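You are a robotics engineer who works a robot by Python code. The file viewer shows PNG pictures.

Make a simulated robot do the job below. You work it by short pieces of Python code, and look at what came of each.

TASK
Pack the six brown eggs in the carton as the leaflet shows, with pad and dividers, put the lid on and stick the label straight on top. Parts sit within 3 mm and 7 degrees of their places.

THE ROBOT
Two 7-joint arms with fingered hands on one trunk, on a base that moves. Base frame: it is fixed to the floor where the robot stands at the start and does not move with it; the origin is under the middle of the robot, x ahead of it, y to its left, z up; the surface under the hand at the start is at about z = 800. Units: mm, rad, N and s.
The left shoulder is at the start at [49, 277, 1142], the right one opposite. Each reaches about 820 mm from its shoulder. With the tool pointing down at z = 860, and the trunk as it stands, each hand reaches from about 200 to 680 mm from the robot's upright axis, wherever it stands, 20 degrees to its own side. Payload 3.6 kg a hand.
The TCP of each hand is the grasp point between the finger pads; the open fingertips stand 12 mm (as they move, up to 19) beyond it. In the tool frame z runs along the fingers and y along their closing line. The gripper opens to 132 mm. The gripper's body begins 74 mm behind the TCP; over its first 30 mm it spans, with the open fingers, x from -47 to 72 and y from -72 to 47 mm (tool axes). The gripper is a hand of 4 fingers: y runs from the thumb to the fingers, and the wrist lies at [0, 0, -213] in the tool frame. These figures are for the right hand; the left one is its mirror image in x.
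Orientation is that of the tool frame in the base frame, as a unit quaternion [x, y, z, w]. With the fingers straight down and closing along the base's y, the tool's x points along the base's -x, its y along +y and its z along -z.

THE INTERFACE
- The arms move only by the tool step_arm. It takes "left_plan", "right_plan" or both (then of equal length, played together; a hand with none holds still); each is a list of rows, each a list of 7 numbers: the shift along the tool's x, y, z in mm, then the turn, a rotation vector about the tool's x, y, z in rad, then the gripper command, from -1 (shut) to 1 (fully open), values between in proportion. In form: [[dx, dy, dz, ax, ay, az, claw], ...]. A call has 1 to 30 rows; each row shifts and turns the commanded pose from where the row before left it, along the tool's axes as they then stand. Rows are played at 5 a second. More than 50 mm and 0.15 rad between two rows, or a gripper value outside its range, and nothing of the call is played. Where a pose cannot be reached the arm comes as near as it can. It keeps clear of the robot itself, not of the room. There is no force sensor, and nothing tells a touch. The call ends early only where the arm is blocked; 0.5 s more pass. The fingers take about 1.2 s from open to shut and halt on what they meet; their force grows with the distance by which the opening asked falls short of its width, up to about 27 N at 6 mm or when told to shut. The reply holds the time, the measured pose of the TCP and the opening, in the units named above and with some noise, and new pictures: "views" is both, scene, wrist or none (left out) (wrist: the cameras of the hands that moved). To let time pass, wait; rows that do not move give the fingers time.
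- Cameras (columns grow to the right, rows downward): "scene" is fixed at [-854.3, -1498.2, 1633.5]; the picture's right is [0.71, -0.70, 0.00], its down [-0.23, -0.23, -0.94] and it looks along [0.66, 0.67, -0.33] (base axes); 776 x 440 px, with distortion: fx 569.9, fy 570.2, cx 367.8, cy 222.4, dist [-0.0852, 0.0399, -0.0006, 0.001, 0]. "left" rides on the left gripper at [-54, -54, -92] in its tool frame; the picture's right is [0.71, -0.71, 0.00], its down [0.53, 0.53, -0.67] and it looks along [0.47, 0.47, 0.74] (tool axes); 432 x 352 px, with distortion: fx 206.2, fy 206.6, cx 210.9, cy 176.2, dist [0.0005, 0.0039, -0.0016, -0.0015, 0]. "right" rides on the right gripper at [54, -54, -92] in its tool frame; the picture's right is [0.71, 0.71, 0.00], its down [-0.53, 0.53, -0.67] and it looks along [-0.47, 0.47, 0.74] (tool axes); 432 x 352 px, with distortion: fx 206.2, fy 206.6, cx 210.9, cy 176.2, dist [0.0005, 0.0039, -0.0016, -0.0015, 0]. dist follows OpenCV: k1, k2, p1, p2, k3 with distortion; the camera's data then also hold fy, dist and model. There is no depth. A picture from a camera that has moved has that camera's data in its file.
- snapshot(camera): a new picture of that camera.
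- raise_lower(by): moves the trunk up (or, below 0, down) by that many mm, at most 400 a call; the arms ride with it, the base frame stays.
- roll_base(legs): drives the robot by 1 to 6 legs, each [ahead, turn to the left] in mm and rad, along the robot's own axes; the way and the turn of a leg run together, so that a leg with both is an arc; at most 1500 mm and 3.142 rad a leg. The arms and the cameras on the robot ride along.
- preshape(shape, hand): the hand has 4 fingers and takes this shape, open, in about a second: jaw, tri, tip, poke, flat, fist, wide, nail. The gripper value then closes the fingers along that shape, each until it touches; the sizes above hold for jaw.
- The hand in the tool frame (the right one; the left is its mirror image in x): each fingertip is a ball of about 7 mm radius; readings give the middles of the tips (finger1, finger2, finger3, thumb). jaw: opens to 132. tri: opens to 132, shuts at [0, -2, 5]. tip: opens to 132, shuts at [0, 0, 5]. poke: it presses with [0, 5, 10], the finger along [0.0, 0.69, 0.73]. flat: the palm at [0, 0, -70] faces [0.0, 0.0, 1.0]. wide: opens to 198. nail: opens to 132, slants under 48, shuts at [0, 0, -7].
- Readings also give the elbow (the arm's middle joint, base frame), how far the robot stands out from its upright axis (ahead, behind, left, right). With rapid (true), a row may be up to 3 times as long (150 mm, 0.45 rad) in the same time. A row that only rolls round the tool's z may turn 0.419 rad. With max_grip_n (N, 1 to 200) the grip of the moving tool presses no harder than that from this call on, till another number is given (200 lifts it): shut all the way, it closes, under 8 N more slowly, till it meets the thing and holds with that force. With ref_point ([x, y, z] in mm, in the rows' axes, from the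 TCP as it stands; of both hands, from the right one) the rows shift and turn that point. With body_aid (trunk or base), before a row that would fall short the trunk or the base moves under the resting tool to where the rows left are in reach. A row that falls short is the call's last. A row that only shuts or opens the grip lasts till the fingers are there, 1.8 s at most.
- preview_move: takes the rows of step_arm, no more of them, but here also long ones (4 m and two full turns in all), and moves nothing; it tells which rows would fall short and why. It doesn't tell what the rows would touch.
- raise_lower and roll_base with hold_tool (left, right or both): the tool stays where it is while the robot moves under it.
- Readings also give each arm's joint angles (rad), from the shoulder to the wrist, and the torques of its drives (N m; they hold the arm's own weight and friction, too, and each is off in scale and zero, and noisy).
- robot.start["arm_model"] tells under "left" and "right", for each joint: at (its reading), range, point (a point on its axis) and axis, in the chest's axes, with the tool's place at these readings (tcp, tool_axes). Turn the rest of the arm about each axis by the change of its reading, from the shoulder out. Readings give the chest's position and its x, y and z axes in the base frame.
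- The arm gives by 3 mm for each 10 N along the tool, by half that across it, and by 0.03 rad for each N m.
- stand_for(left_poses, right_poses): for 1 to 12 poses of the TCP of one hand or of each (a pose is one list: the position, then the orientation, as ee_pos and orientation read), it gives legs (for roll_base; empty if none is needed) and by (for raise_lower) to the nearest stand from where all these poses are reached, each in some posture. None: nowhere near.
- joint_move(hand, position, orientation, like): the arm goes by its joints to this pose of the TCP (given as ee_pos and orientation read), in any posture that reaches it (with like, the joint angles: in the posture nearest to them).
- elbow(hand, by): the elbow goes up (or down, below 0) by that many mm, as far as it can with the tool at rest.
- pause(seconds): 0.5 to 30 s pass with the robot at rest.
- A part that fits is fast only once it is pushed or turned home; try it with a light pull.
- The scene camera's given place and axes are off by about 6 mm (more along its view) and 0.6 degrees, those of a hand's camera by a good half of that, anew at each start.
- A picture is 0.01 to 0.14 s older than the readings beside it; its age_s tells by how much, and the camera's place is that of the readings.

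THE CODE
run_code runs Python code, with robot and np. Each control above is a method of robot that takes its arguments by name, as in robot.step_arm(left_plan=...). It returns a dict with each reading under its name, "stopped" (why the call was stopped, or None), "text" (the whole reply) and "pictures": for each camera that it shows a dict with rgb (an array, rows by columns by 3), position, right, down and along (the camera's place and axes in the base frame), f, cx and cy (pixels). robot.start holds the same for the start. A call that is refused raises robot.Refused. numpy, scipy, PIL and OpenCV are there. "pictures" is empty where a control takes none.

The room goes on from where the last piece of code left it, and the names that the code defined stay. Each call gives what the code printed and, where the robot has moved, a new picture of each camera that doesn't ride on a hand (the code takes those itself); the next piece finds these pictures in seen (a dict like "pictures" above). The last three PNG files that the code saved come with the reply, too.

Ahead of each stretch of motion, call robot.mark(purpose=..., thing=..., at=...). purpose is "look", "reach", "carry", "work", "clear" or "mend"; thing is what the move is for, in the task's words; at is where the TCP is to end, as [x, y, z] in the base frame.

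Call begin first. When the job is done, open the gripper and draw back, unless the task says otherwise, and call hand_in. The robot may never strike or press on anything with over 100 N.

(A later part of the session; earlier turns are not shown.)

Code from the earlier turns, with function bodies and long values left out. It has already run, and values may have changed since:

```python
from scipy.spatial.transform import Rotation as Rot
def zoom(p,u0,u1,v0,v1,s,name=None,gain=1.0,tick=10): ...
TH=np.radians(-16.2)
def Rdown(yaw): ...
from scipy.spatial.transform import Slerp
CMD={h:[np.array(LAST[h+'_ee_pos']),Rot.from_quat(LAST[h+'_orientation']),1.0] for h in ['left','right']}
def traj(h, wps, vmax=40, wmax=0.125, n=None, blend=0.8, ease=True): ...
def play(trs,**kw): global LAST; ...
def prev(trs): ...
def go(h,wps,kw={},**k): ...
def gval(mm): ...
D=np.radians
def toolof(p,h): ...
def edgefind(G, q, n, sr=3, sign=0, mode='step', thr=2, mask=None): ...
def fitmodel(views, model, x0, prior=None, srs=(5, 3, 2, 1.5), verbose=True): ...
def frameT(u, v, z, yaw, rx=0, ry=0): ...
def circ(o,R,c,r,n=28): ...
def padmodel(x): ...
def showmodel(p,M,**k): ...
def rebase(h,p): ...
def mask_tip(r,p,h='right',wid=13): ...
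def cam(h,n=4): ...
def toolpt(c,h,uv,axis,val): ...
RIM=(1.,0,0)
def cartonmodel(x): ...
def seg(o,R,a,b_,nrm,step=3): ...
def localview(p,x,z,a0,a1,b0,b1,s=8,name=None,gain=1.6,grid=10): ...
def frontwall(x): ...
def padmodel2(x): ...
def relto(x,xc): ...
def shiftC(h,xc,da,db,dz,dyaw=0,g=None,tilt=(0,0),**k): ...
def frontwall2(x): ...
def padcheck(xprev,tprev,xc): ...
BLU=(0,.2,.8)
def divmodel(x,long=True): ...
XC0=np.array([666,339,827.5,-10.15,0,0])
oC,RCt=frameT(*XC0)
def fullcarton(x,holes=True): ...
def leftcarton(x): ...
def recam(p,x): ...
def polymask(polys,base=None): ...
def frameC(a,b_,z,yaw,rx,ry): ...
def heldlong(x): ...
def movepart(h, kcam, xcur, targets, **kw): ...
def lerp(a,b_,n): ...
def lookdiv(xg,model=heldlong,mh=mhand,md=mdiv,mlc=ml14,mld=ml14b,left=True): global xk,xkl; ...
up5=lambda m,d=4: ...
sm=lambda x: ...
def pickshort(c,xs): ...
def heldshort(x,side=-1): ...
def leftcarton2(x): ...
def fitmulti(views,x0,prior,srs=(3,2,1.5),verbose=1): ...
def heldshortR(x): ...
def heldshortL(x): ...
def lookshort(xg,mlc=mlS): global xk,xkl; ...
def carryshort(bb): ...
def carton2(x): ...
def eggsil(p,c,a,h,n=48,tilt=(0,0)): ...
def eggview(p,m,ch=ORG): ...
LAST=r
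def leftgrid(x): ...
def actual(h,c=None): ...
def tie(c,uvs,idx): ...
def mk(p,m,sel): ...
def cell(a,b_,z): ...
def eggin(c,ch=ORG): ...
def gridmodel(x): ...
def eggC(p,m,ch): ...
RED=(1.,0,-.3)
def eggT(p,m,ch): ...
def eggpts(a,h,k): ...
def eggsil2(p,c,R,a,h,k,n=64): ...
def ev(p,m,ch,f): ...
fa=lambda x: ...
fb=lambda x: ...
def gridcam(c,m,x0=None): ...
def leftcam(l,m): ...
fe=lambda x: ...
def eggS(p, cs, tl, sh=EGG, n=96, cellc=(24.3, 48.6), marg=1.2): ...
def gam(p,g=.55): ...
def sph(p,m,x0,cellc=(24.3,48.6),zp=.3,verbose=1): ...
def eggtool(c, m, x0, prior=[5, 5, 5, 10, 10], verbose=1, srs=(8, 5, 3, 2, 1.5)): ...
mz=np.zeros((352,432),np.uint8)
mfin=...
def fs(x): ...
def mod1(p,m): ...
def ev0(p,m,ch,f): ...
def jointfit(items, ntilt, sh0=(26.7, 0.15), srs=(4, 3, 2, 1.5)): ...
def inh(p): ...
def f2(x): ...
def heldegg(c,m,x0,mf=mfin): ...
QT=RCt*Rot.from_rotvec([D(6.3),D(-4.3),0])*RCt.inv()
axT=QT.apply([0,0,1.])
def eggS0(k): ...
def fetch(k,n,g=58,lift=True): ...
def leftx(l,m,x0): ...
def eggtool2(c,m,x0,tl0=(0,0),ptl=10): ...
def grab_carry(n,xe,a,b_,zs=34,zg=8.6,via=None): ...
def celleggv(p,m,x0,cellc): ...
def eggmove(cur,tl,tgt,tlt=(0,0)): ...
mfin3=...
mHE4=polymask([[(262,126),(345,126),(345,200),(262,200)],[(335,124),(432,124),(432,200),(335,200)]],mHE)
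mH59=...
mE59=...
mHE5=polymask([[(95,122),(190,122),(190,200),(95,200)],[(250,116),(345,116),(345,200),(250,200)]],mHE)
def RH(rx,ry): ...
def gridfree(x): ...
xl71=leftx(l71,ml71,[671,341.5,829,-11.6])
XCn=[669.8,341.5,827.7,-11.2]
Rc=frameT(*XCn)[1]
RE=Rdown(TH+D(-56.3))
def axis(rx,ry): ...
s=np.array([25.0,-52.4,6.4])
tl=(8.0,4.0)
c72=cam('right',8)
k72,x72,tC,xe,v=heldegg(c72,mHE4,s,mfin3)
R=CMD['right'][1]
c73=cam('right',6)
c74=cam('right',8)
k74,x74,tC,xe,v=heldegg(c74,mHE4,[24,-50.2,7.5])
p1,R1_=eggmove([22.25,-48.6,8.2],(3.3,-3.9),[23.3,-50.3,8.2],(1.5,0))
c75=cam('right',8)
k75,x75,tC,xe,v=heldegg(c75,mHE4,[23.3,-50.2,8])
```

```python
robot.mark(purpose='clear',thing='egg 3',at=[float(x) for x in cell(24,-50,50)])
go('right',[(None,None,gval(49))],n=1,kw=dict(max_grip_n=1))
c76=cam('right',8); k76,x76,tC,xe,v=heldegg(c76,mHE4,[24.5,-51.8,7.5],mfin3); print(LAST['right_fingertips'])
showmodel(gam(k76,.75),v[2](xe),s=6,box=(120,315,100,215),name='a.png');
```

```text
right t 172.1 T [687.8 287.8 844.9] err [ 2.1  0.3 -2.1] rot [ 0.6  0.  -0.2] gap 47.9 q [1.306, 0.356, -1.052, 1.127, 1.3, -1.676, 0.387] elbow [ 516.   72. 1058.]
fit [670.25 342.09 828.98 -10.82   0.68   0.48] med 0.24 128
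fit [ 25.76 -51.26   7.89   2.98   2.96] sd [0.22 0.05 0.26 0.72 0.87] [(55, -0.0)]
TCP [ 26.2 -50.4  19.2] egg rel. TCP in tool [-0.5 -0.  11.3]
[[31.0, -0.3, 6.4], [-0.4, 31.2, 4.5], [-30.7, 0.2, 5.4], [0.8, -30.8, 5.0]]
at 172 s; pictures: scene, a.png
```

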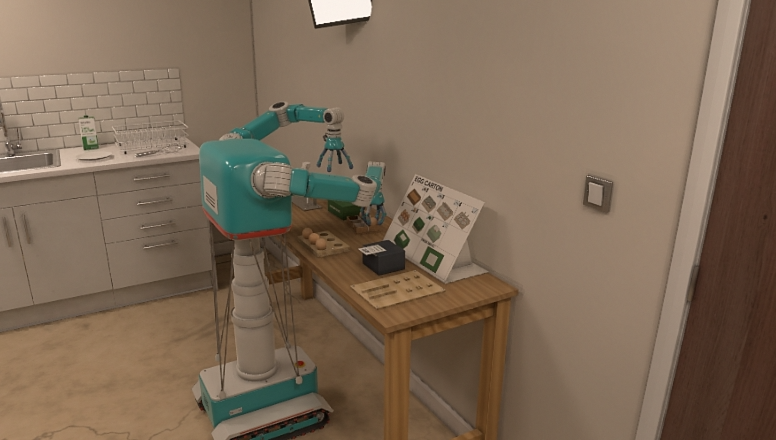

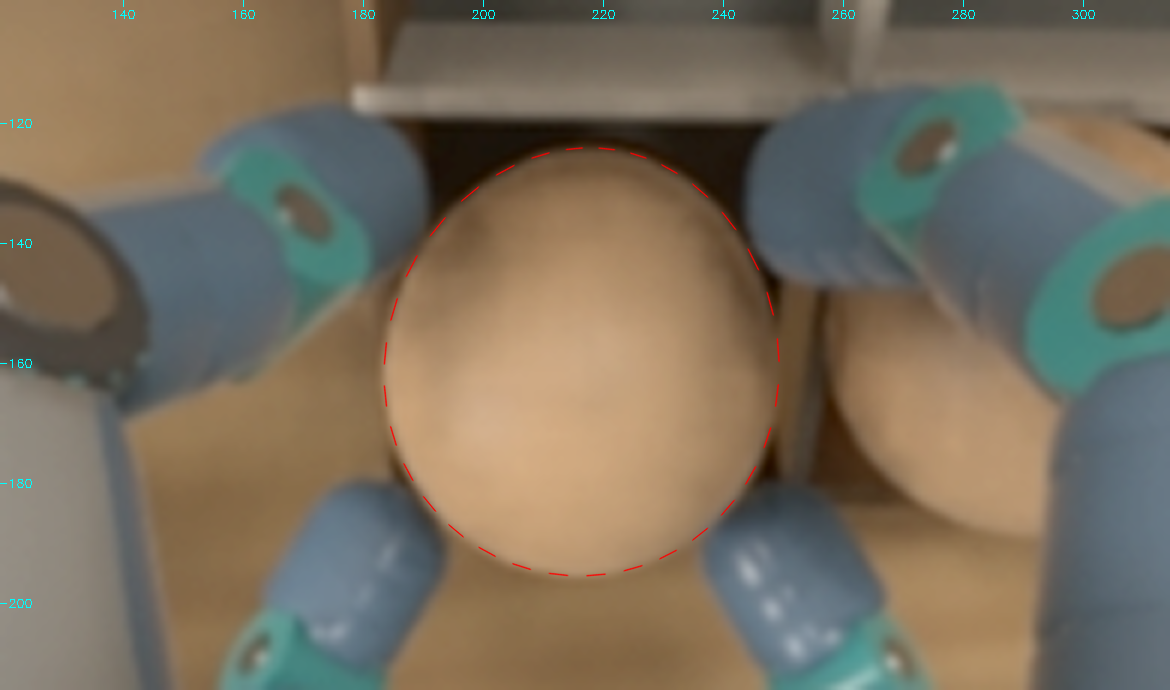

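```python
CMD['right'][0]=cell(*tC)
p0=CMD['right'][0].copy(); g=CMD['right'][2]; R=CMD['right'][1]; R2_=RH(8,-3); sl=Slerp([0,1],Rot.concatenate([R,R2_]))
robot.mark(purpose='mend',thing='egg 2',at=[float(x) for x in cell(20,-5.6,19)])
tr=[(p0+Rc.apply([0,0,3]),R,g),(p0+Rc.apply([0,0,9]),R,g),(p0+Rc.apply([0,0,19]),R,g),(p0+Rc.apply([0,2,29]),sl(.15),g),(cell(23,-36,53),sl(.4),g),(cell(20,-20,53),sl(.7),g),(cell(18.7,-11,50),sl(.95),g),(cell(18.6,-9.2,44),R2_,g)]
play({'right':tr})
c77=cam('right',8)
k77,x77=gridcam(c77,mE59); tC=frameT(*x77)[1].inv().apply(toolof(c77['raw'],'right')[0]-frameT(*x77)[0]); print('TCP',tC.round(1))
M=[]
for x0,cc,pr in (([20.6,-3.9,6.3,11,-3],(24.3,0),[3,3,.5,10,10]),([26.5,-51.3,6.3,3,3],(24.3,-48.6),[3,3,.5,10,10])):
    x0=np.array(x0,float); v=celleggv(k77,mH59,x0,cc); e=fitmulti([v],x0,pr,srs=(4,3,2,1.5)); M+=v[2](e)
showmodel(gam(k77,.65),M,s=7,box=(110,330,90,190),gain=1.05,name='a.png');
```

```text
right t 174.2 T [686.4 329.6 871. ] err [ 0.1  0.7 -0.7] rot [ 0.  0. -0.] gap 47.8 q [1.285, 0.38, -1.0, 1.316, 1.22, -1.564, 0.515] elbow [ 517.   60. 1054.]
fit [670.56 341.88 827.28 -11.15   0.29   0.13] med 0.16 131
TCP [18.1 -8.9 45. ]
fit [19.57 -4.22  6.96 10.19 -5.34] sd [0.25 0.08 0.33 1.11 2.12] [(57, -0.1)]
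fit [ 26.63 -50.89   6.65   2.78   5.7 ] sd [0.43 0.13 0.44 0.97 1.14] [(28, -0.0)]
at 174 s; pictures: scene, a.png
```

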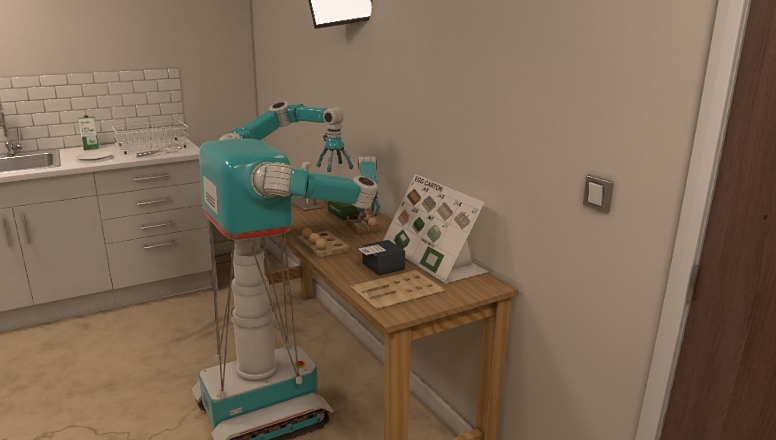

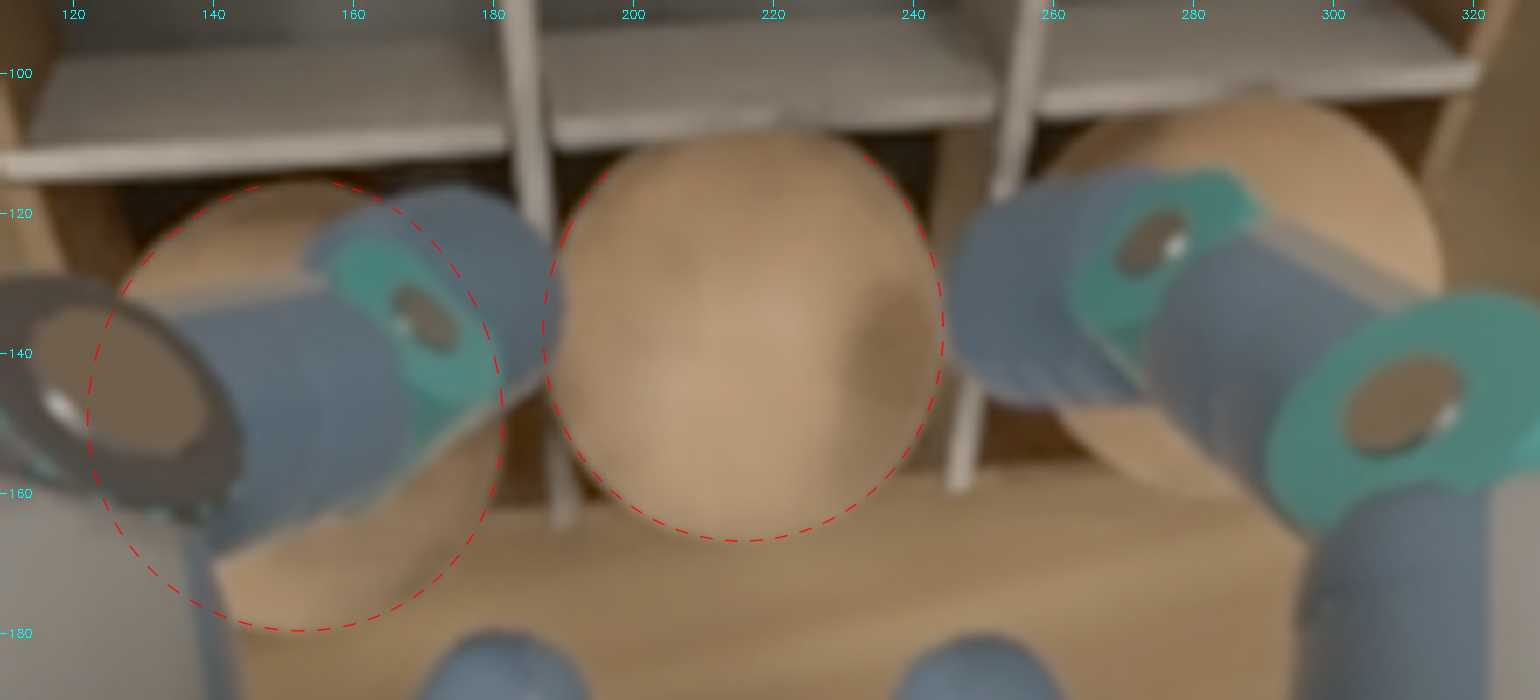

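```python
XCn=[670.5,342.0,827.7,-11.1]; Rc=frameT(*XCn)[1]
CMD['right'][0]=cell(*tC)
Ry=Rot.from_euler('z',D(7))
R2_=Rc*Rot.from_rotvec([D(8),D(-3.5),0])*Rc.inv()*Ry*RE
go('right',[(cell(18.3,-7.6,33),R2_,None),(cell(18.8,-5.8,18.3),None,None)],vmax=9,wmax=.07)
c78=cam('right',8)
k78,x78,tC,xe,v=heldegg(c78,mHE5,[19.5,-4.1,7],polymask([[(195,110),(240,110),(240,127),(195,129)]],mfin3)); print(LAST['right_fingertips'])
showmodel(gam(k78,.75),v[2](xe),s=6,box=(120,315,100,215),name='a.png');
```

```text
right t 175.8 T [689.3 333.2 846.2] err [1.5 0.6 0.2] rot [ 0.2  0.1 -0.1] gap 48.6 q [1.257, 0.361, -1.035, 1.286, 1.192, -1.51, 0.382] elbow [ 512.   62. 1041.]
fit [671.49 342.56 827.96 -11.17  -0.05   0.07] med 0.14 102
fit [19.95 -4.35  6.09 10.17 -4.19] sd [0.35 0.08 0.34 1.23 1.95] [(36, -0.0)]
TCP [18.7 -6.2 18.5] egg rel. TCP in tool [-0.3  0.3 12.5]
[[31.0, -0.3, 6.4], [-0.4, 31.2, 4.5], [-30.7, 0.2, 5.4], [0.8, -30.8, 5.0]]
at 176 s; pictures: scene, a.png
```

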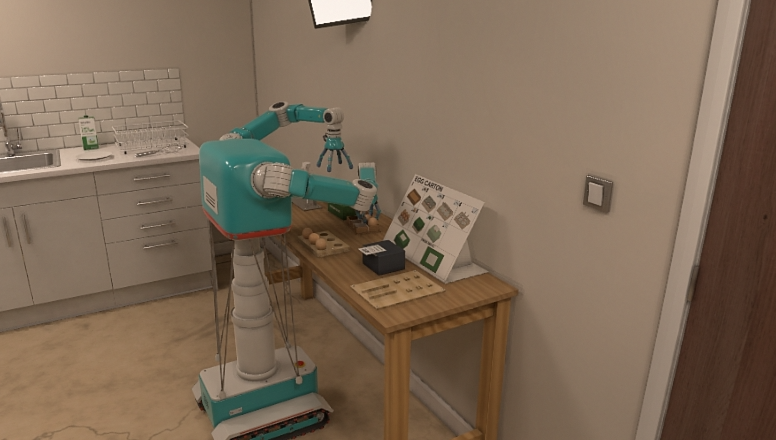

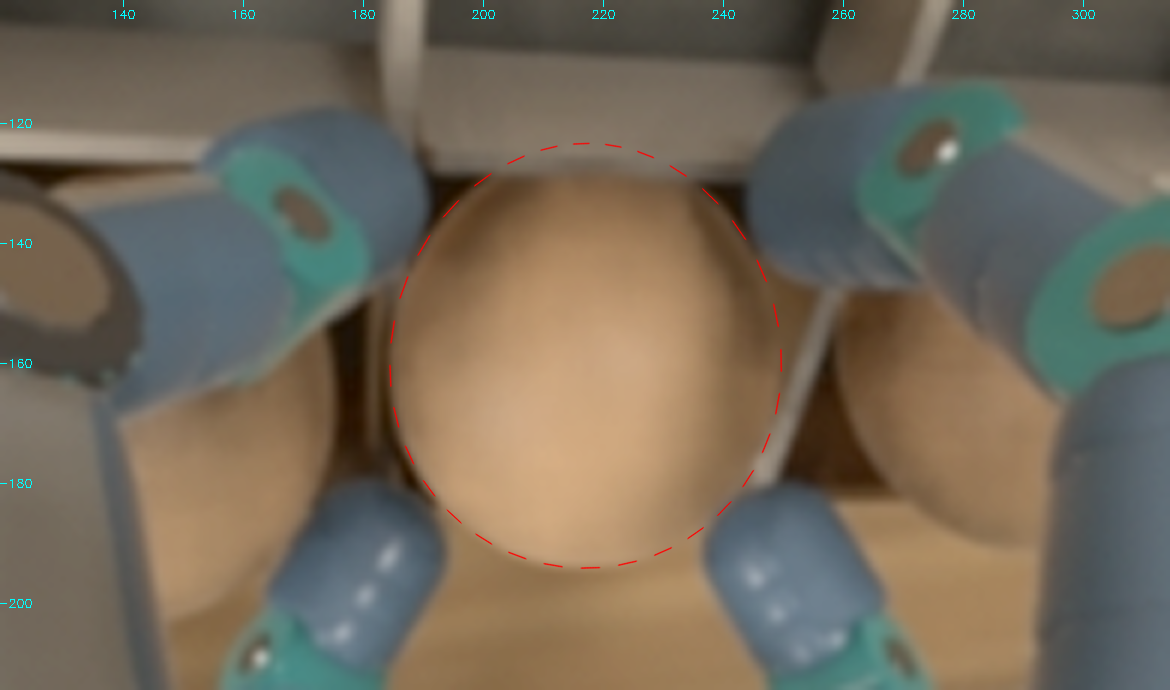

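```python
go('right',[(None,None,-1)],n=1,kw=dict(max_grip_n=3))
mft=polymask([[(195,110),(240,110),(240,129),(195,130)]],mfin)
c79=cam('right',6); k79,x79,tC,xe,v=heldegg(c79,mHE5,[19.8,-4.2,6.7],mft); print(LAST['right_fingertips'])
p1,R1_=eggmove([xe[0]+(xe[2]-6.4)*.7,xe[1],6.4],(10.2,-6.3),[24.0,-3.2,7.0],(2.0,0))
go('right',[(p1,R1_,None)],n=4)
c80=cam('right',8); k80,x80,tC,xe,v=heldegg(c80,mHE5,[23.8,-2.5,7.5]); print(LAST['right_fingertips'])
showmodel(gam(k80,.75),v[2](xe),s=6,box=(120,315,100,215),name='a.png');
```

```text
right t 177.2 T [689.3 332.9 844.2] err [ 1.5  0.2 -1.8] rot [ 0.4  0.1 -0.1] gap 35.5 q [1.257, 0.36, -1.035, 1.288, 1.19, -1.506, 0.384] elbow [ 514.   62. 1042.]
fit [670.28 342.16 828.23 -11.18  -0.18   0.03] med 0.09 100
fit [20.99 -4.22  5.74  9.09 -1.38] sd [0.52 0.18 0.34 3.88 6.75] [(30, 0.0)]
TCP [18.5 -5.8 17.9] egg rel. TCP in tool [-1.5  0.9 12.4]
[[24.7, -0.6, 6.7], [0.2, 25.8, 5.6], [-25.1, 0.2, 4.2], [-0.5, -24.3, 4.6]]
right t 178.4 T [694.  335.7 845.3] err [ 1.   1.3 -1.6] rot [ 0.5  0.1 -0.1] gap 35.5 q [1.353, 0.234, -1.051, 0.991, 1.274, -1.625, 0.262] elbow [ 517.  113. 1062.]
fit [670.5  342.83 828.35 -11.21   0.05   0.3 ] med 0.14 139
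fit [23.47 -2.67  7.43  5.02  0.16] sd [0.29 0.07 0.31 1.18 1.12] [(45, -0.0)]
TCP [23.1 -2.6 18.9] egg rel. TCP in tool [-0.8  0.5 11.5]
[[24.7, -0.6, 6.7], [0.2, 25.8, 5.6], [-25.1, 0.2, 4.2], [-0.5, -24.3, 4.6]]
at 178 s; pictures: scene, a.png
```

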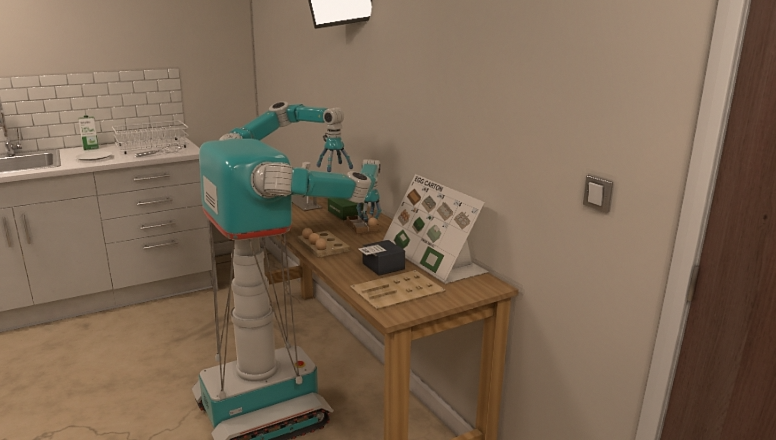

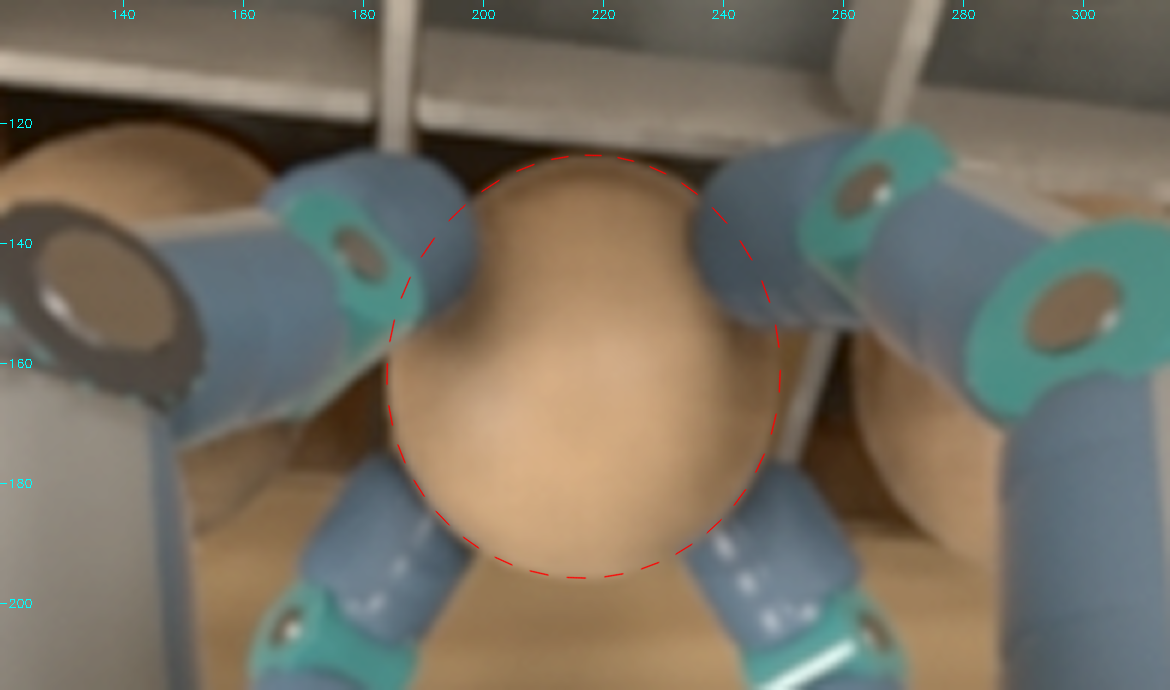

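```python
robot.mark(purpose='clear',thing='egg 2',at=[float(x) for x in cell(24,-2.6,52)])
go('right',[(None,None,gval(49))],n=1,kw=dict(max_grip_n=1))
c81=cam('right',8); k81,x81,tC,xe,v=heldegg(c81,mHE5,[23.8,-3,7.3],mfin3); print(LAST['right_fingertips'])
showmodel(gam(k81,.75),v[2](xe),s=6,box=(120,315,100,215),name='a.png');
```

```text
right t 179.5 T [694.4 334.7 844.5] err [ 1.4  0.3 -2.4] rot [ 0.3  0.3 -0.1] gap 49.2 q [1.351, 0.234, -1.052, 0.993, 1.271, -1.625, 0.264] elbow [ 518.  112. 1058.]
fit [669.55 341.53 826.77 -11.25   0.05   0.32] med 0.19 138
fit [26.72 -2.89  7.02  4.54  7.67] sd [0.2  0.05 0.2  0.58 0.66] [(59, 0.0)]
TCP [23.5 -4.  17.8] egg rel. TCP in tool [-2.3  3.2 10.6]
[[31.5, 0.0, 4.9], [-0.2, 31.2, 4.8], [-32.0, -0.5, 5.6], [-0.2, -32.2, 4.8]]
at 180 s; pictures: scene, a.png
```

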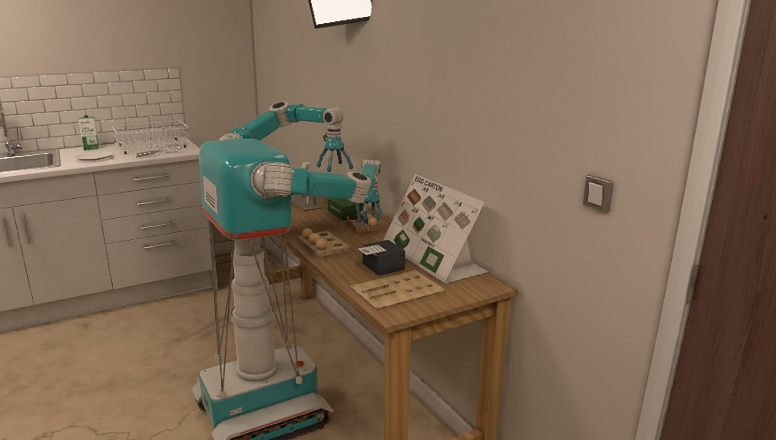

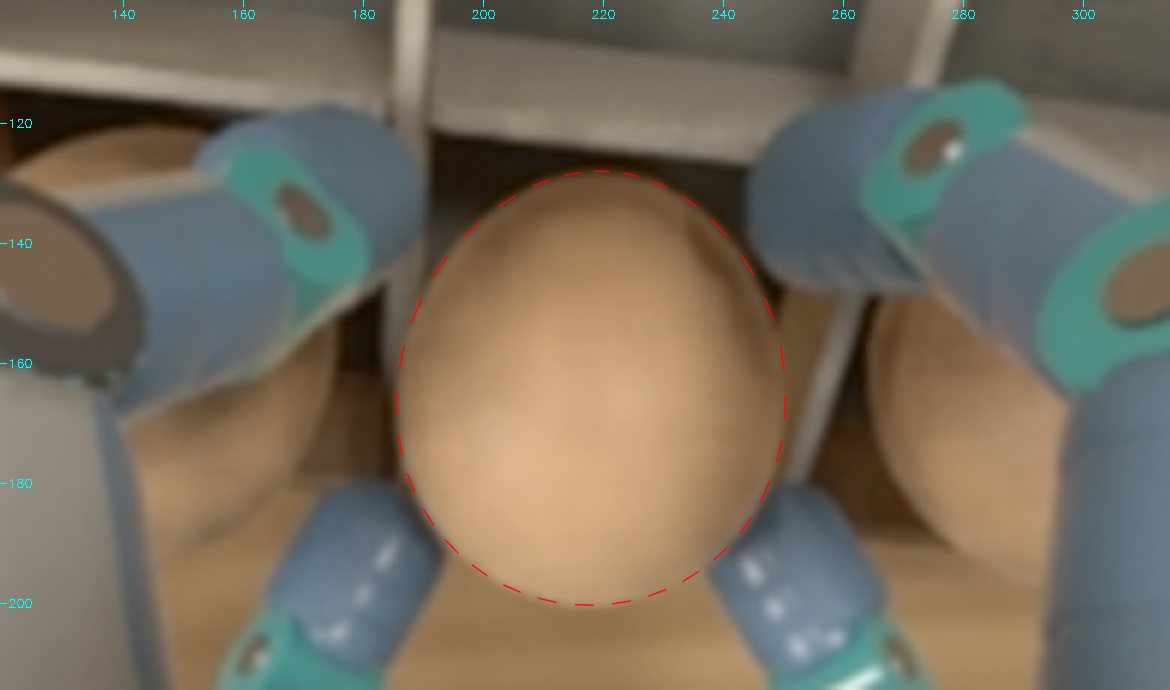

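```python
CMD['right'][0]=cell(*tC)
RE=Rdown(TH+D(-56.2))
def fetchtr(k,Rg,g=58,dlift=(0,0)):
    s=eggS0(k); p0=CMD['right'][0].copy(); far=s+64*axT+(p0-s)*[1,1,0]*.10; dl=Rc.apply([*dlift,0])
    return traj('right',[(p0+[0,0,12]+dl,None,None,7),(p0+[0,0,42]+dl,None,None,18),(far,Rg,gval(g)),(s+50*axT,Rg,gval(g),28),(s+24*axT,Rg,gval(g),15)],vmax=45)
for k in 'DEF':
    tr=fetchtr(k,QT*RE); tr.append((eggS0(k)+11*axT,QT*RE,0)); print(k); prev({'right':tr})
```

```text
D
16 every row is in reach
right fingertips at the last pose, as now bent (base frame): [[452.0, 200.0, 845.0], [491.0, 179.0, 848.0], [471.0, 140.0, 842.0], [432.0, 161.0, 840.0]]
E
16 right hand would fall short: row 12, 13 (row 12: joint 4, 6 at its end (1 is at the shoulder); short by 28.0 mm and 0.017 rad; the last pose is in reach with the trunk moved by 50.0 mm; with body_aid the robot looks for a place from which the rows are in reach)
right fingertips at the last pose, as now bent (base frame): [[434.0, 138.0, 844.0], [473.0, 117.0, 847.0], [453.0, 78.0, 841.0], [414.0, 99.0, 839.0]]
F
17 right hand would fall short: row 12, 13, 14 (row 12: joint 4, 6 at its end (1 is at the shoulder); short by 29.0 mm and 0.017 rad; the last pose is in reach with the trunk moved by 100.0 mm; with body_aid the robot looks for a place from which the rows are in reach)
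right fingertips at the last pose, as now bent (base frame): [[416.0, 76.0, 844.0], [455.0, 55.0, 847.0], [435.0, 16.0, 841.0], [396.0, 37.0, 839.0]]
at 180 s; pictures: scene
```

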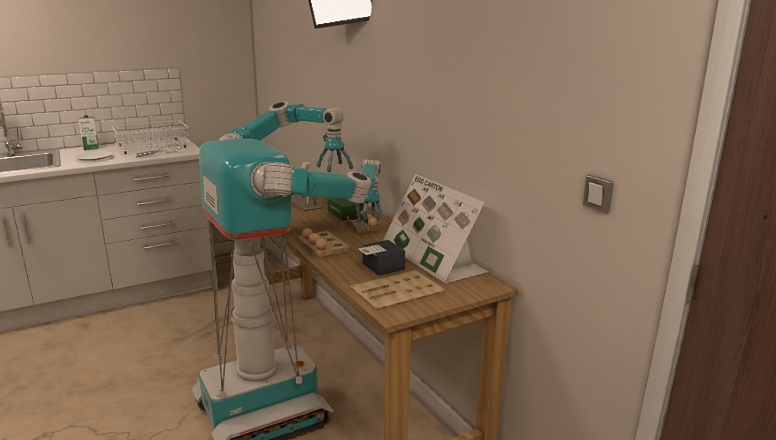

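```python
QT=RCt*Rot.from_rotvec([D(3.8),D(-3.0),0])*RCt.inv(); RET=QT*RE; axT=QT.apply([0,0,1.])
robot.mark(purpose='reach',thing='egg 4',at=[float(x) for x in eggS0('D')+11.5*axT])
play({'right':fetchtr('D',RET,dlift=(1.2,.5))})
c82=cam('right',8); l82=cam('left',8)
xe4,mod=eggtool2(c82,mz,[0,0,24],(6,-4),3)
showmodel(gam(c82,.75),mod(xe4),s=8,box=(160,275,95,200),name='a.png'); zoom(l82,190,300,100,210,8,'b.png',1.4,10)
ml82=polymask([[(241,129),(271,129),(271,159),(262,183),(256,200),(228,200),(232,174),(234,155)]])
xl82=leftx(l82,ml82,xl71[:4])
```

```text
right t 182.9 T [394.1 290.2 862. ] err [ 0.7  0.3 -0.2] rot [ 0.2  0.1 -0.1] gap 58.0 q [1.237, 0.501, -1.309, 2.423, 1.204, -1.691, 1.531] elbow [ 507.   22. 1044.]
fit [ 0.35 -0.99 23.77  6.43 -6.34] sd [0.13 0.14 0.26 1.17 1.14] [(41, -0.0)]
T [393.3 291.9 838.3]
fit [669.42 341.92 828.83 -11.53  -0.15   0.26] med 0.1 107
at 183 s; pictures: scene, a.png, b.png
```

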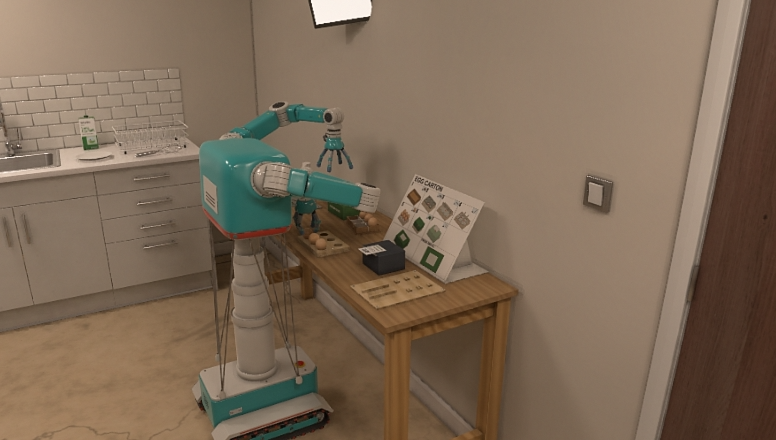

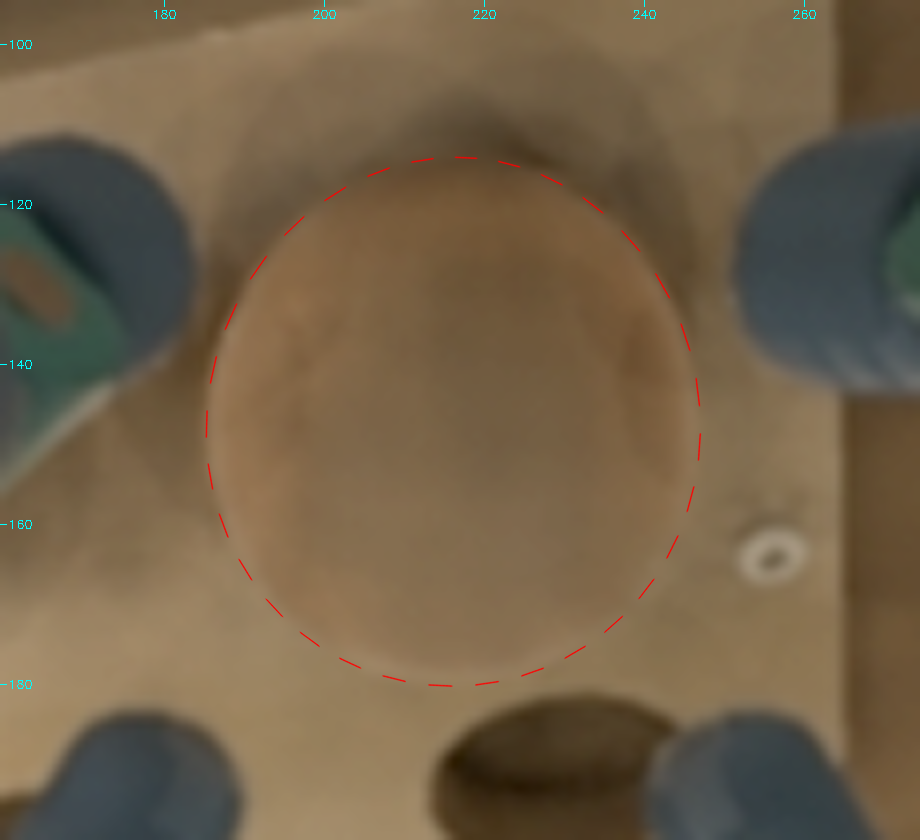

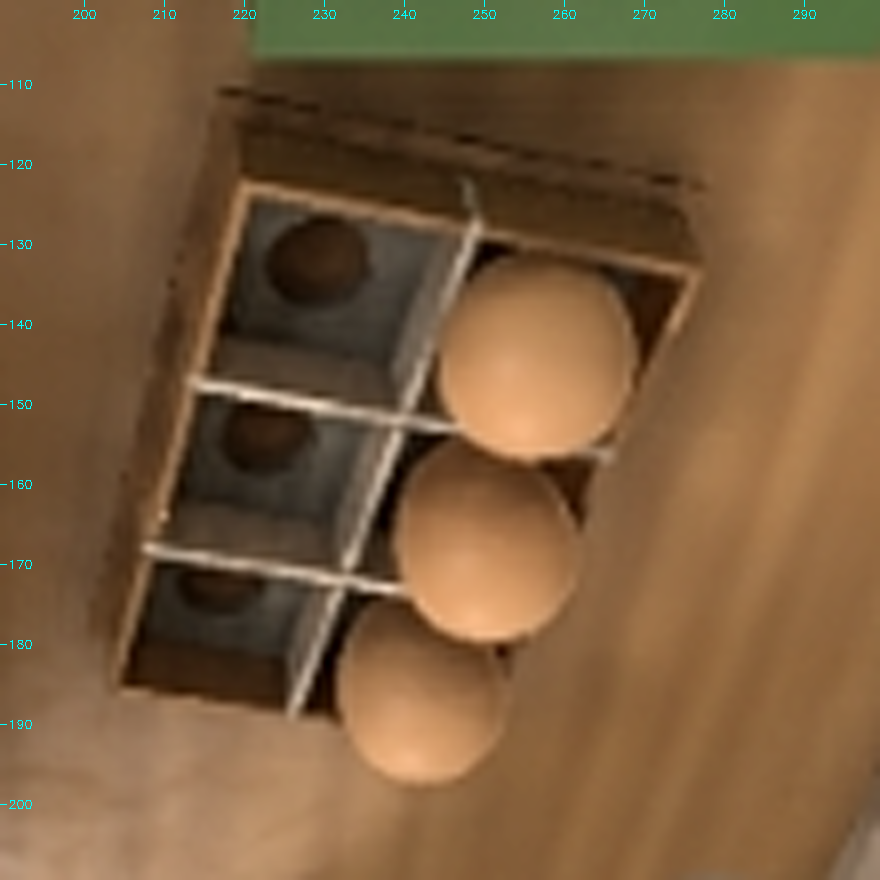

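```python
XCn=[670.4,342.0,827.7,-11.2]; Rc=frameT(*XCn)[1]
def grab_carry(n,xe,a,b_,zs=24,zg=11.3):
    R=CMD['right'][1]; pg=CMD['right'][0]+R.apply([xe[0]+.2,xe[1]+.2,xe[2]-zg])
    go('right',[(pg,None,gval(49))],n=3)
    go('right',[(None,None,-1)],n=1,kw=dict(max_grip_n=3)); print(LAST['right_fingertips'])
    robot.mark(purpose='carry',thing='egg %d'%n,at=[float(x) for x in cell(a,b_,18.8)])
    p0=CMD['right'][0].copy(); pe=cell(a,b_,82); dirn=(pe-p0)*[1,1,0]; dirn/=np.linalg.norm(dirn)
    p1=p0+24*axT; p2=p0+40*dirn; p2[2]=903
    tr=traj('right',[(p1,None,None,14),(p2,None,None,26),(pe-14*dirn,RE,None),(cell(a,b_,68),None,None,20),(cell(a,b_,44),None,None,14),(cell(a,b_,zs),None,None,8)],vmax=42)
    return tr
tr=grab_carry(4,xe4,-25.2,47.8); prev({'right':tr})
```

```text
right t 184.0 T [394.6 291.  849.8] err [1.4 0.5 0.1] rot [ 0.2  0.1 -0.1] gap 51.4 q [1.216, 0.497, -1.339, 2.41, 1.162, -1.677, 1.518] elbow [ 504.   17. 1038.]
right t 185.1 T [394.6 291.  850.3] err [1.4 0.5 0.6] rot [ 0.3 -0.1 -0.1] gap 38.6 q [1.218, 0.497, -1.339, 2.41, 1.164, -1.677, 1.52] elbow [ 504.   17. 1038.]
[[26.2, 0.7, 5.3], [0.5, 26.5, 4.7], [-23.7, 0.6, 5.4], [0.1, -27.2, 5.6]]
16 every row is in reach
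right fingertips at the last pose, as now bent (base frame): [[732.0, 221.0, 847.0], [765.0, 204.0, 847.0], [748.0, 173.0, 847.0], [715.0, 188.0, 847.0]]
at 185 s; pictures: scene
```

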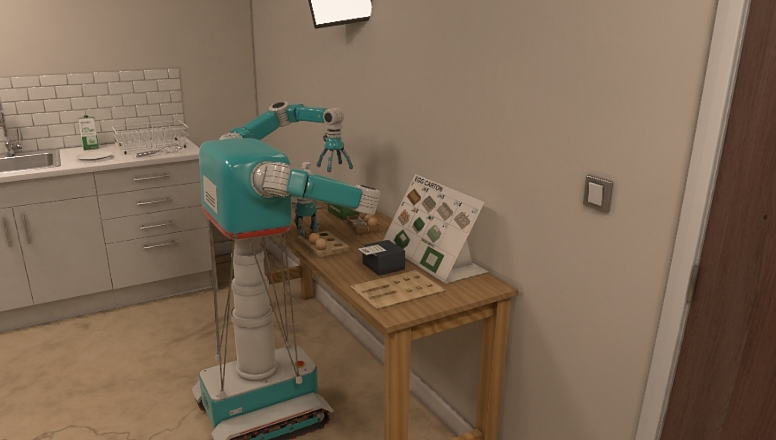

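```python
tr=tr[:-1]+[(cell(-25.2,47.8,28),RE,-1)] if tr[-2][0][2]>827.7+29 else tr[:-1]
play({'right':tr})
c83=cam('right',8); l83=cam('left',8)
zoom(gam(c83,.75),0,432,0,352,2,'a.png',1.1,20); zoom(l83,190,300,100,210,8,'b.png',1.4,10);
```

```text
right t 188.6 T [655.2 393.8 854.8] err [0.3 0.1 0.5] rot [ 0.3 -0.1  0.1] gap 37.0 q [1.445, 0.168, -1.222, 1.077, 1.367, -1.531, 0.585] elbow [ 517.  137. 1085.]
at 189 s; pictures: scene, a.png, b.png
```

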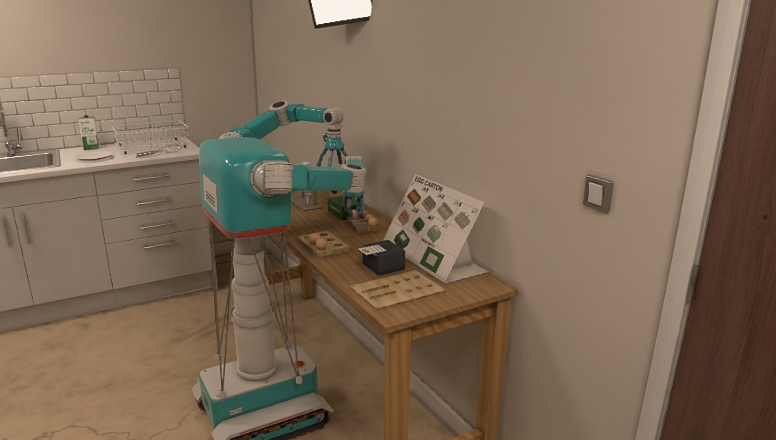

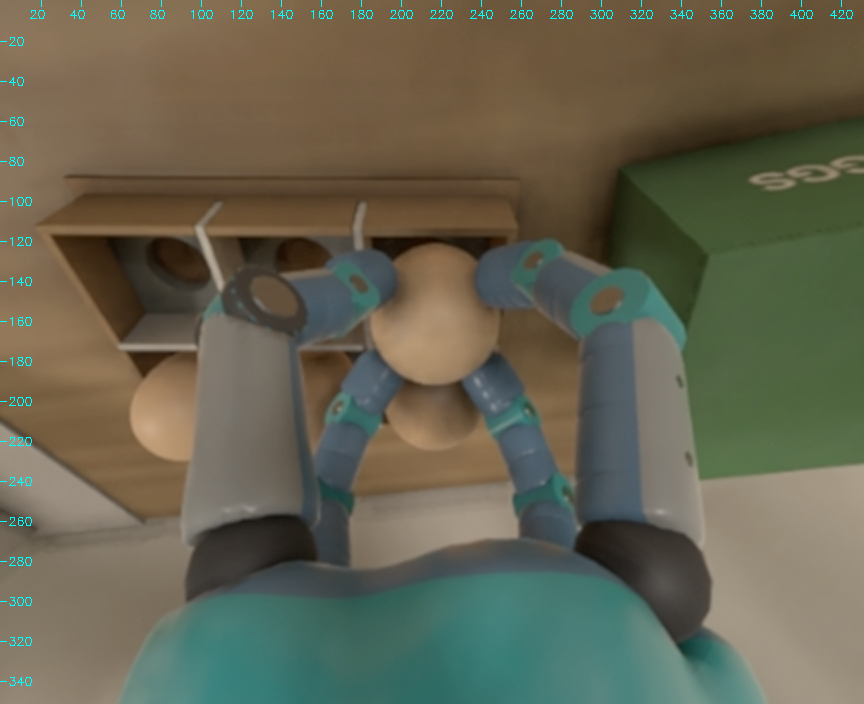

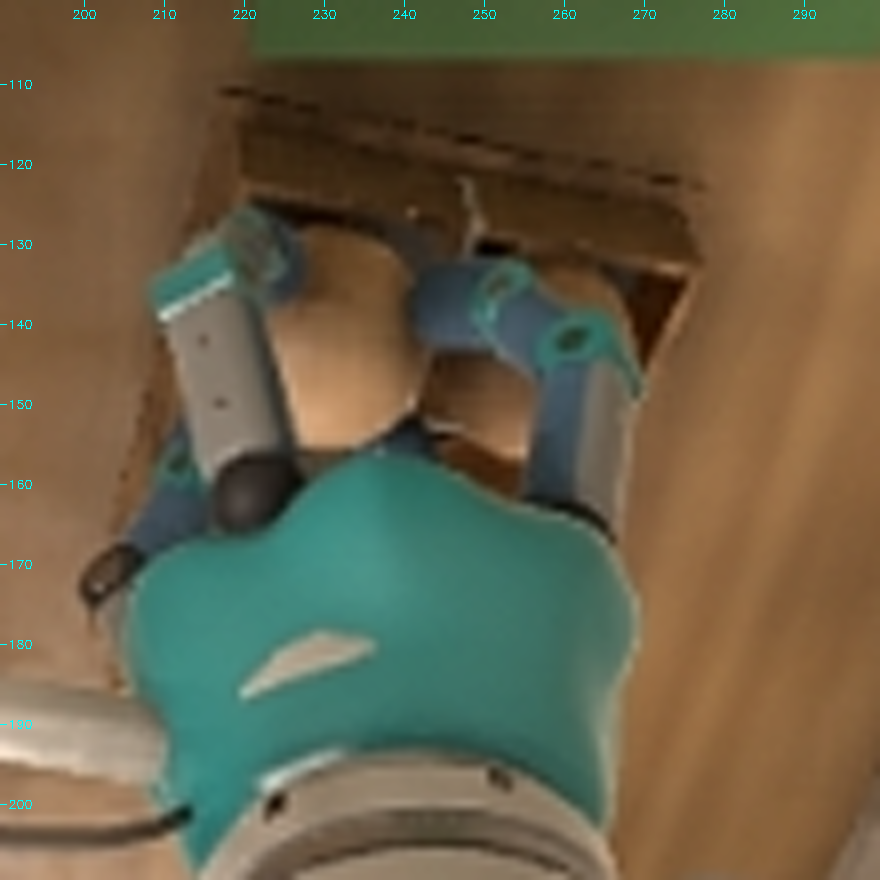

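```python
def neargrid(x):
    o,R=frameT(*x[:6]); M=[]; pt=48.6
    for a,b_ in [(-69,-29),(-20,20),(29,69)]:
        M.append((*seg(o,R,[-pt+1.5,a,0],[-pt+1.5,b_,0],[1,0,0],-12),-1,'step',RIM))
        M.append((*seg(o,R,[-.3+1.35,a,0],[-.3+1.35,b_,0],[1,0,0],-10),-1,'step',BLU))
    for b0,ch,w in ((-1.5*pt,RIM,1.5),(-pt/2,BLU,1.35),(pt/2,BLU,1.35),(1.5*pt,RIM,1.5)):
        for s_ in (-1,1): M.append((*seg(o,R,[-49 if ch is BLU else -46,b0+s_*w,0],[-4,b0+s_*w,0],[0,s_,0],-22),-1,'step',ch))
    for b0 in (-pt/2,pt/2): M.append((*seg(o,R,[-51,b0,-2],[-51,b0,-14],[0,1,0],-8),1,'ridge',BLU))
    return M
def heldegg2(c,m,x0,mf=mfin):
    x_=fitmodel([(c,m)],neargrid,np.r_[XCn,0.1,0.2],[3,3,1,.5,.15,.15],srs=(5,3,2,1.5)); k_=recam(c,x_)
    t_,R_=toolof(c['raw'],'right'); o_,Rc_=frameT(*x_[:6]); tC=Rc_.inv().apply(t_-o_)
    v=ev(k_,mf,RED,f2); xe=fitmulti([v],np.r_[x0,0,0],[5,5,5,10,10],srs=(6,4,3,2,1.5))
    print('TCP',tC.round(1),'egg rel. TCP in tool',R_.inv().apply(Rc_.apply(xe[:3]-tC)).round(1))
    return k_,x_,tC,xe,v
mN=polymask([[(88,352),(90,160),(100,148),(114,130),(135,128),(160,128),(180,122),(198,126),(205,119),(230,119),(238,125),(255,118),(280,118),(290,130),(320,135),(343,165),(358,352)],[(60,176),(100,174),(100,240),(60,240)]])
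k83,x83,tC,xe,v=heldegg2(c83,mN,[-25,48,16])
showmodel(gam(k83,.75),v[2](xe)+neargrid(np.r_[XC0[:4],0,0]),s=5,box=(10,290,80,210),name='a.png');
```

```text
fit [671.14 342.96 826.51 -11.05   0.17   0.06] med 0.1 117
fit [-26.02  48.68  13.22   1.47  -0.85] sd [0.35 0.05 0.36 0.88 1.15] [(46, -0.0)]
TCP [-25.8  48.6  27.2] egg rel. TCP in tool [ 0.2 -0.2 13.9]
at 189 s; pictures: a.png
```

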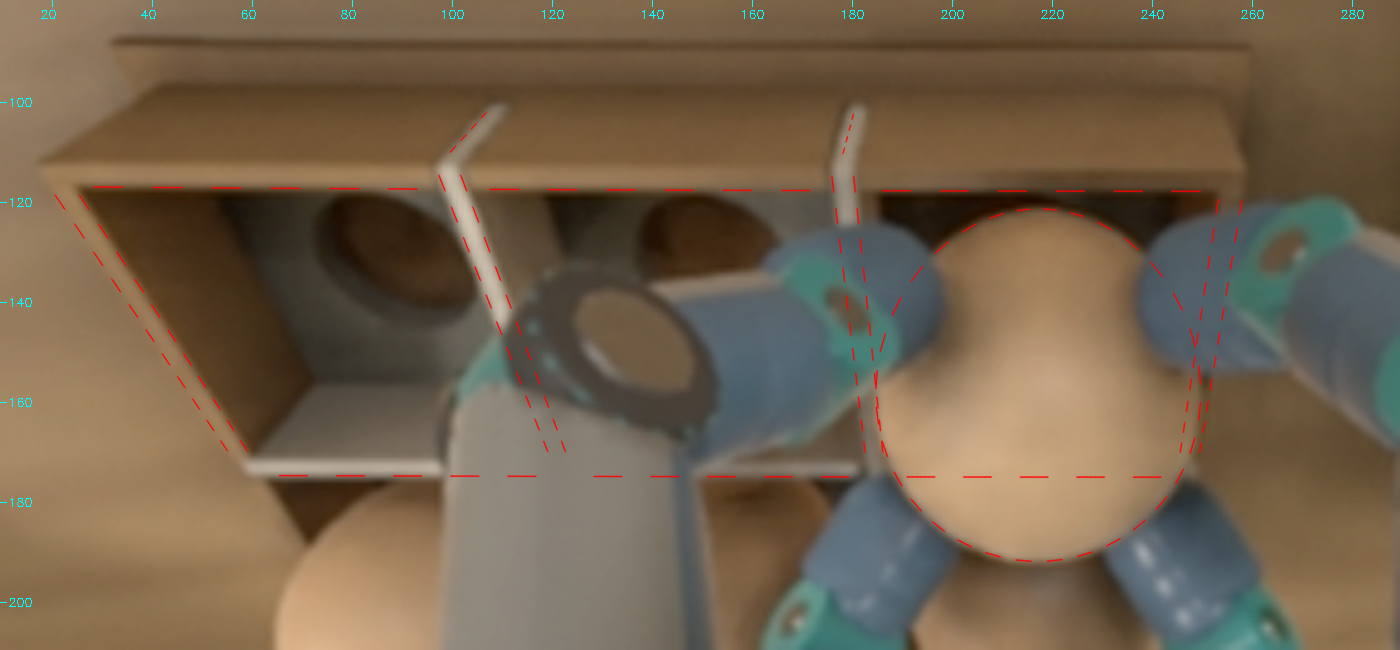

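```python
go('right',[(CMD['right'][0]+Rc.apply([-1.0,-2.0,-5.7]),None,None)],n=2,kw=dict(max_grip_n=1.5))
c84=cam('right',8); k84,x84,tC,xe,v=heldegg2(c84,mN,[-26.5,46.8,7.5]); print(LAST['right_fingertips'])
showmodel(gam(k84,.75),v[2](xe),s=6,box=(120,315,100,215),name='a.png');
```

```text
right t 189.4 T [654.5 392.8 849.5] err [0.9 0.8 0.9] rot [ 0.3 -0.1  0.1] gap 36.3 q [1.433, 0.173, -1.227, 1.087, 1.358, -1.524, 0.588] elbow [ 517.  138. 1082.]
fit [671.56 341.25 828.32 -11.27   0.11   0.14] med 0.08 94
fit [-27.01  46.48   7.53   3.95 -13.43] sd [0.33 0.15 0.37 3.87 1.78] [(37, -0.0)]
TCP [-26.8  46.3  21.2] egg rel. TCP in tool [ 0.3 -0.1 13.7]
[[26.2, 0.7, 5.3], [-0.3, 25.7, 4.3], [-23.7, -0.1, 4.4], [0.0, -24.8, 4.6]]
at 189 s; pictures: scene, a.png
```

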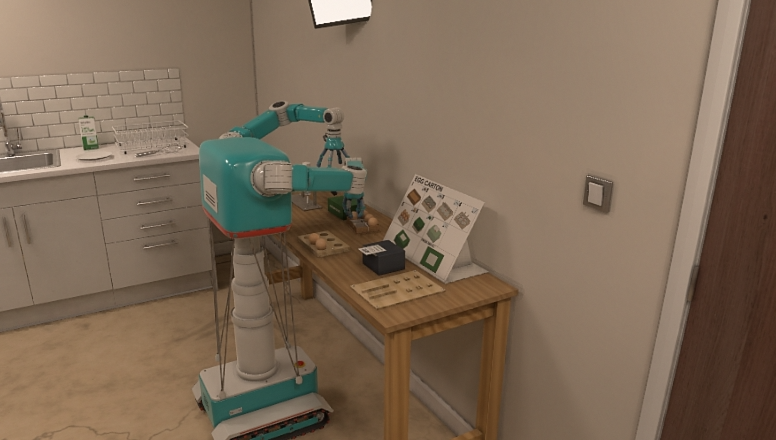

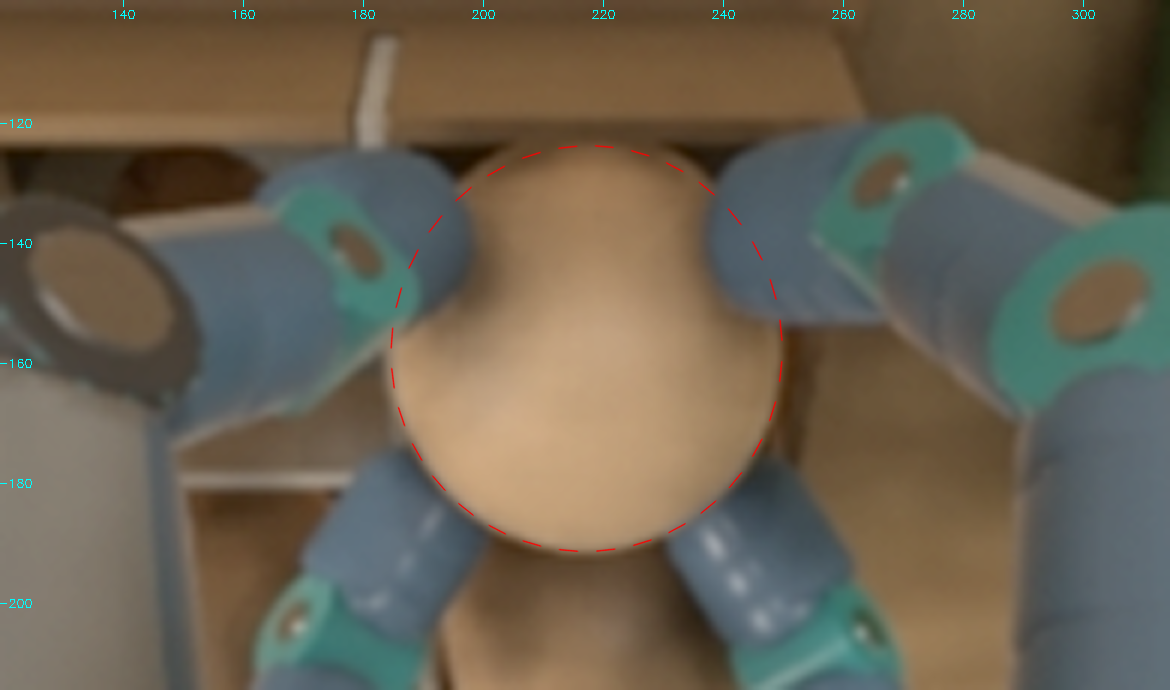

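```python
robot.mark(purpose='clear',thing='egg 4',at=[float(x) for x in cell(-26,46.5,62)])
go('right',[(None,None,gval(48))],n=1,kw=dict(max_grip_n=1))
mfr=polymask([[(195,105),(240,105),(240,127),(195,127)]],mfin3)
c85=cam('right',8); k85,x85,tC,xe,v=heldegg2(c85,mN,[-27,46.3,7],mfr); print(LAST['right_fingertips'])
showmodel(gam(k85,.75),v[2](xe),s=6,box=(120,315,100,215),name='a.png')
for k in 'EF':
    for Rg in (RET,RE):
        tr=fetchtr(k,Rg); tr.append((eggS0(k)+11*axT,Rg,0)); print(k); prev({'right':tr})
```

```text
right t 190.4 T [654.7 393.2 849.9] err [1.1 1.2 1.3] rot [ 0.3 -0.1  0.1] gap 47.1 q [1.433, 0.171, -1.227, 1.086, 1.358, -1.524, 0.588] elbow [ 515.  141. 1080.]
fit [671.6  341.44 828.36 -11.23   0.08   0.13] med 0.06 91
fit [-27.97  45.68   7.46   0.87  -3.57] sd [0.25 0.06 0.28 1.35 1.99] [(40, -0.0)]
TCP [-26.7  46.5  21.5] egg rel. TCP in tool [ 0.3 -1.6 14. ]
[[31.2, 0.1, 5.1], [-0.4, 30.0, 5.4], [-29.7, -0.4, 4.6], [0.2, -30.7, 5.5]]
E
16 right hand would fall short: row 12, 13 (row 12: joint 4, 6 at its end (1 is at the shoulder); short by 16.0 mm and 0.0 rad; the last pose is in reach with the trunk moved by 50.0 mm; with body_aid the robot looks for a place from which the rows are in reach)
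right fingertips at the last pose, as now bent (base frame): [[434.0, 138.0, 844.0], [472.0, 117.0, 846.0], [452.0, 80.0, 843.0], [414.0, 99.0, 840.0]]
E
16 every row is in reach
right fingertips at the last pose, as now bent (base frame): [[433.0, 138.0, 843.0], [471.0, 117.0, 843.0], [452.0, 80.0, 843.0], [413.0, 99.0, 843.0]]
F
17 right hand would fall short: row 12, 13, 14 (row 12: joint 4 at its end (1 is at the shoulder); short by 26.0 mm and 0.0 rad; the last pose is in reach with the trunk moved by 100.0 mm; with body_aid the robot looks for a place from which the rows are in reach)
right fingertips at the last pose, as now bent (base frame): [[416.0, 76.0, 843.0], [454.0, 55.0, 846.0], [434.0, 18.0, 843.0], [396.0, 37.0, 840.0]]
F
17 right hand would fall short: row 12, 13, 14 (row 12: joint 4, 6 at its end (1 is at the shoulder); short by 7.0 mm and 0.0 rad; the last pose is in reach with the trunk moved by 50.0 mm; with body_aid the robot looks for a place from which the rows are in reach)
right fingertips at the last pose, as now bent (base frame): [[416.0, 76.0, 843.0], [454.0, 55.0, 843.0], [434.0, 18.0, 843.0], [395.0, 37.0, 843.0]]
at 190 s; pictures: scene, a.png
```

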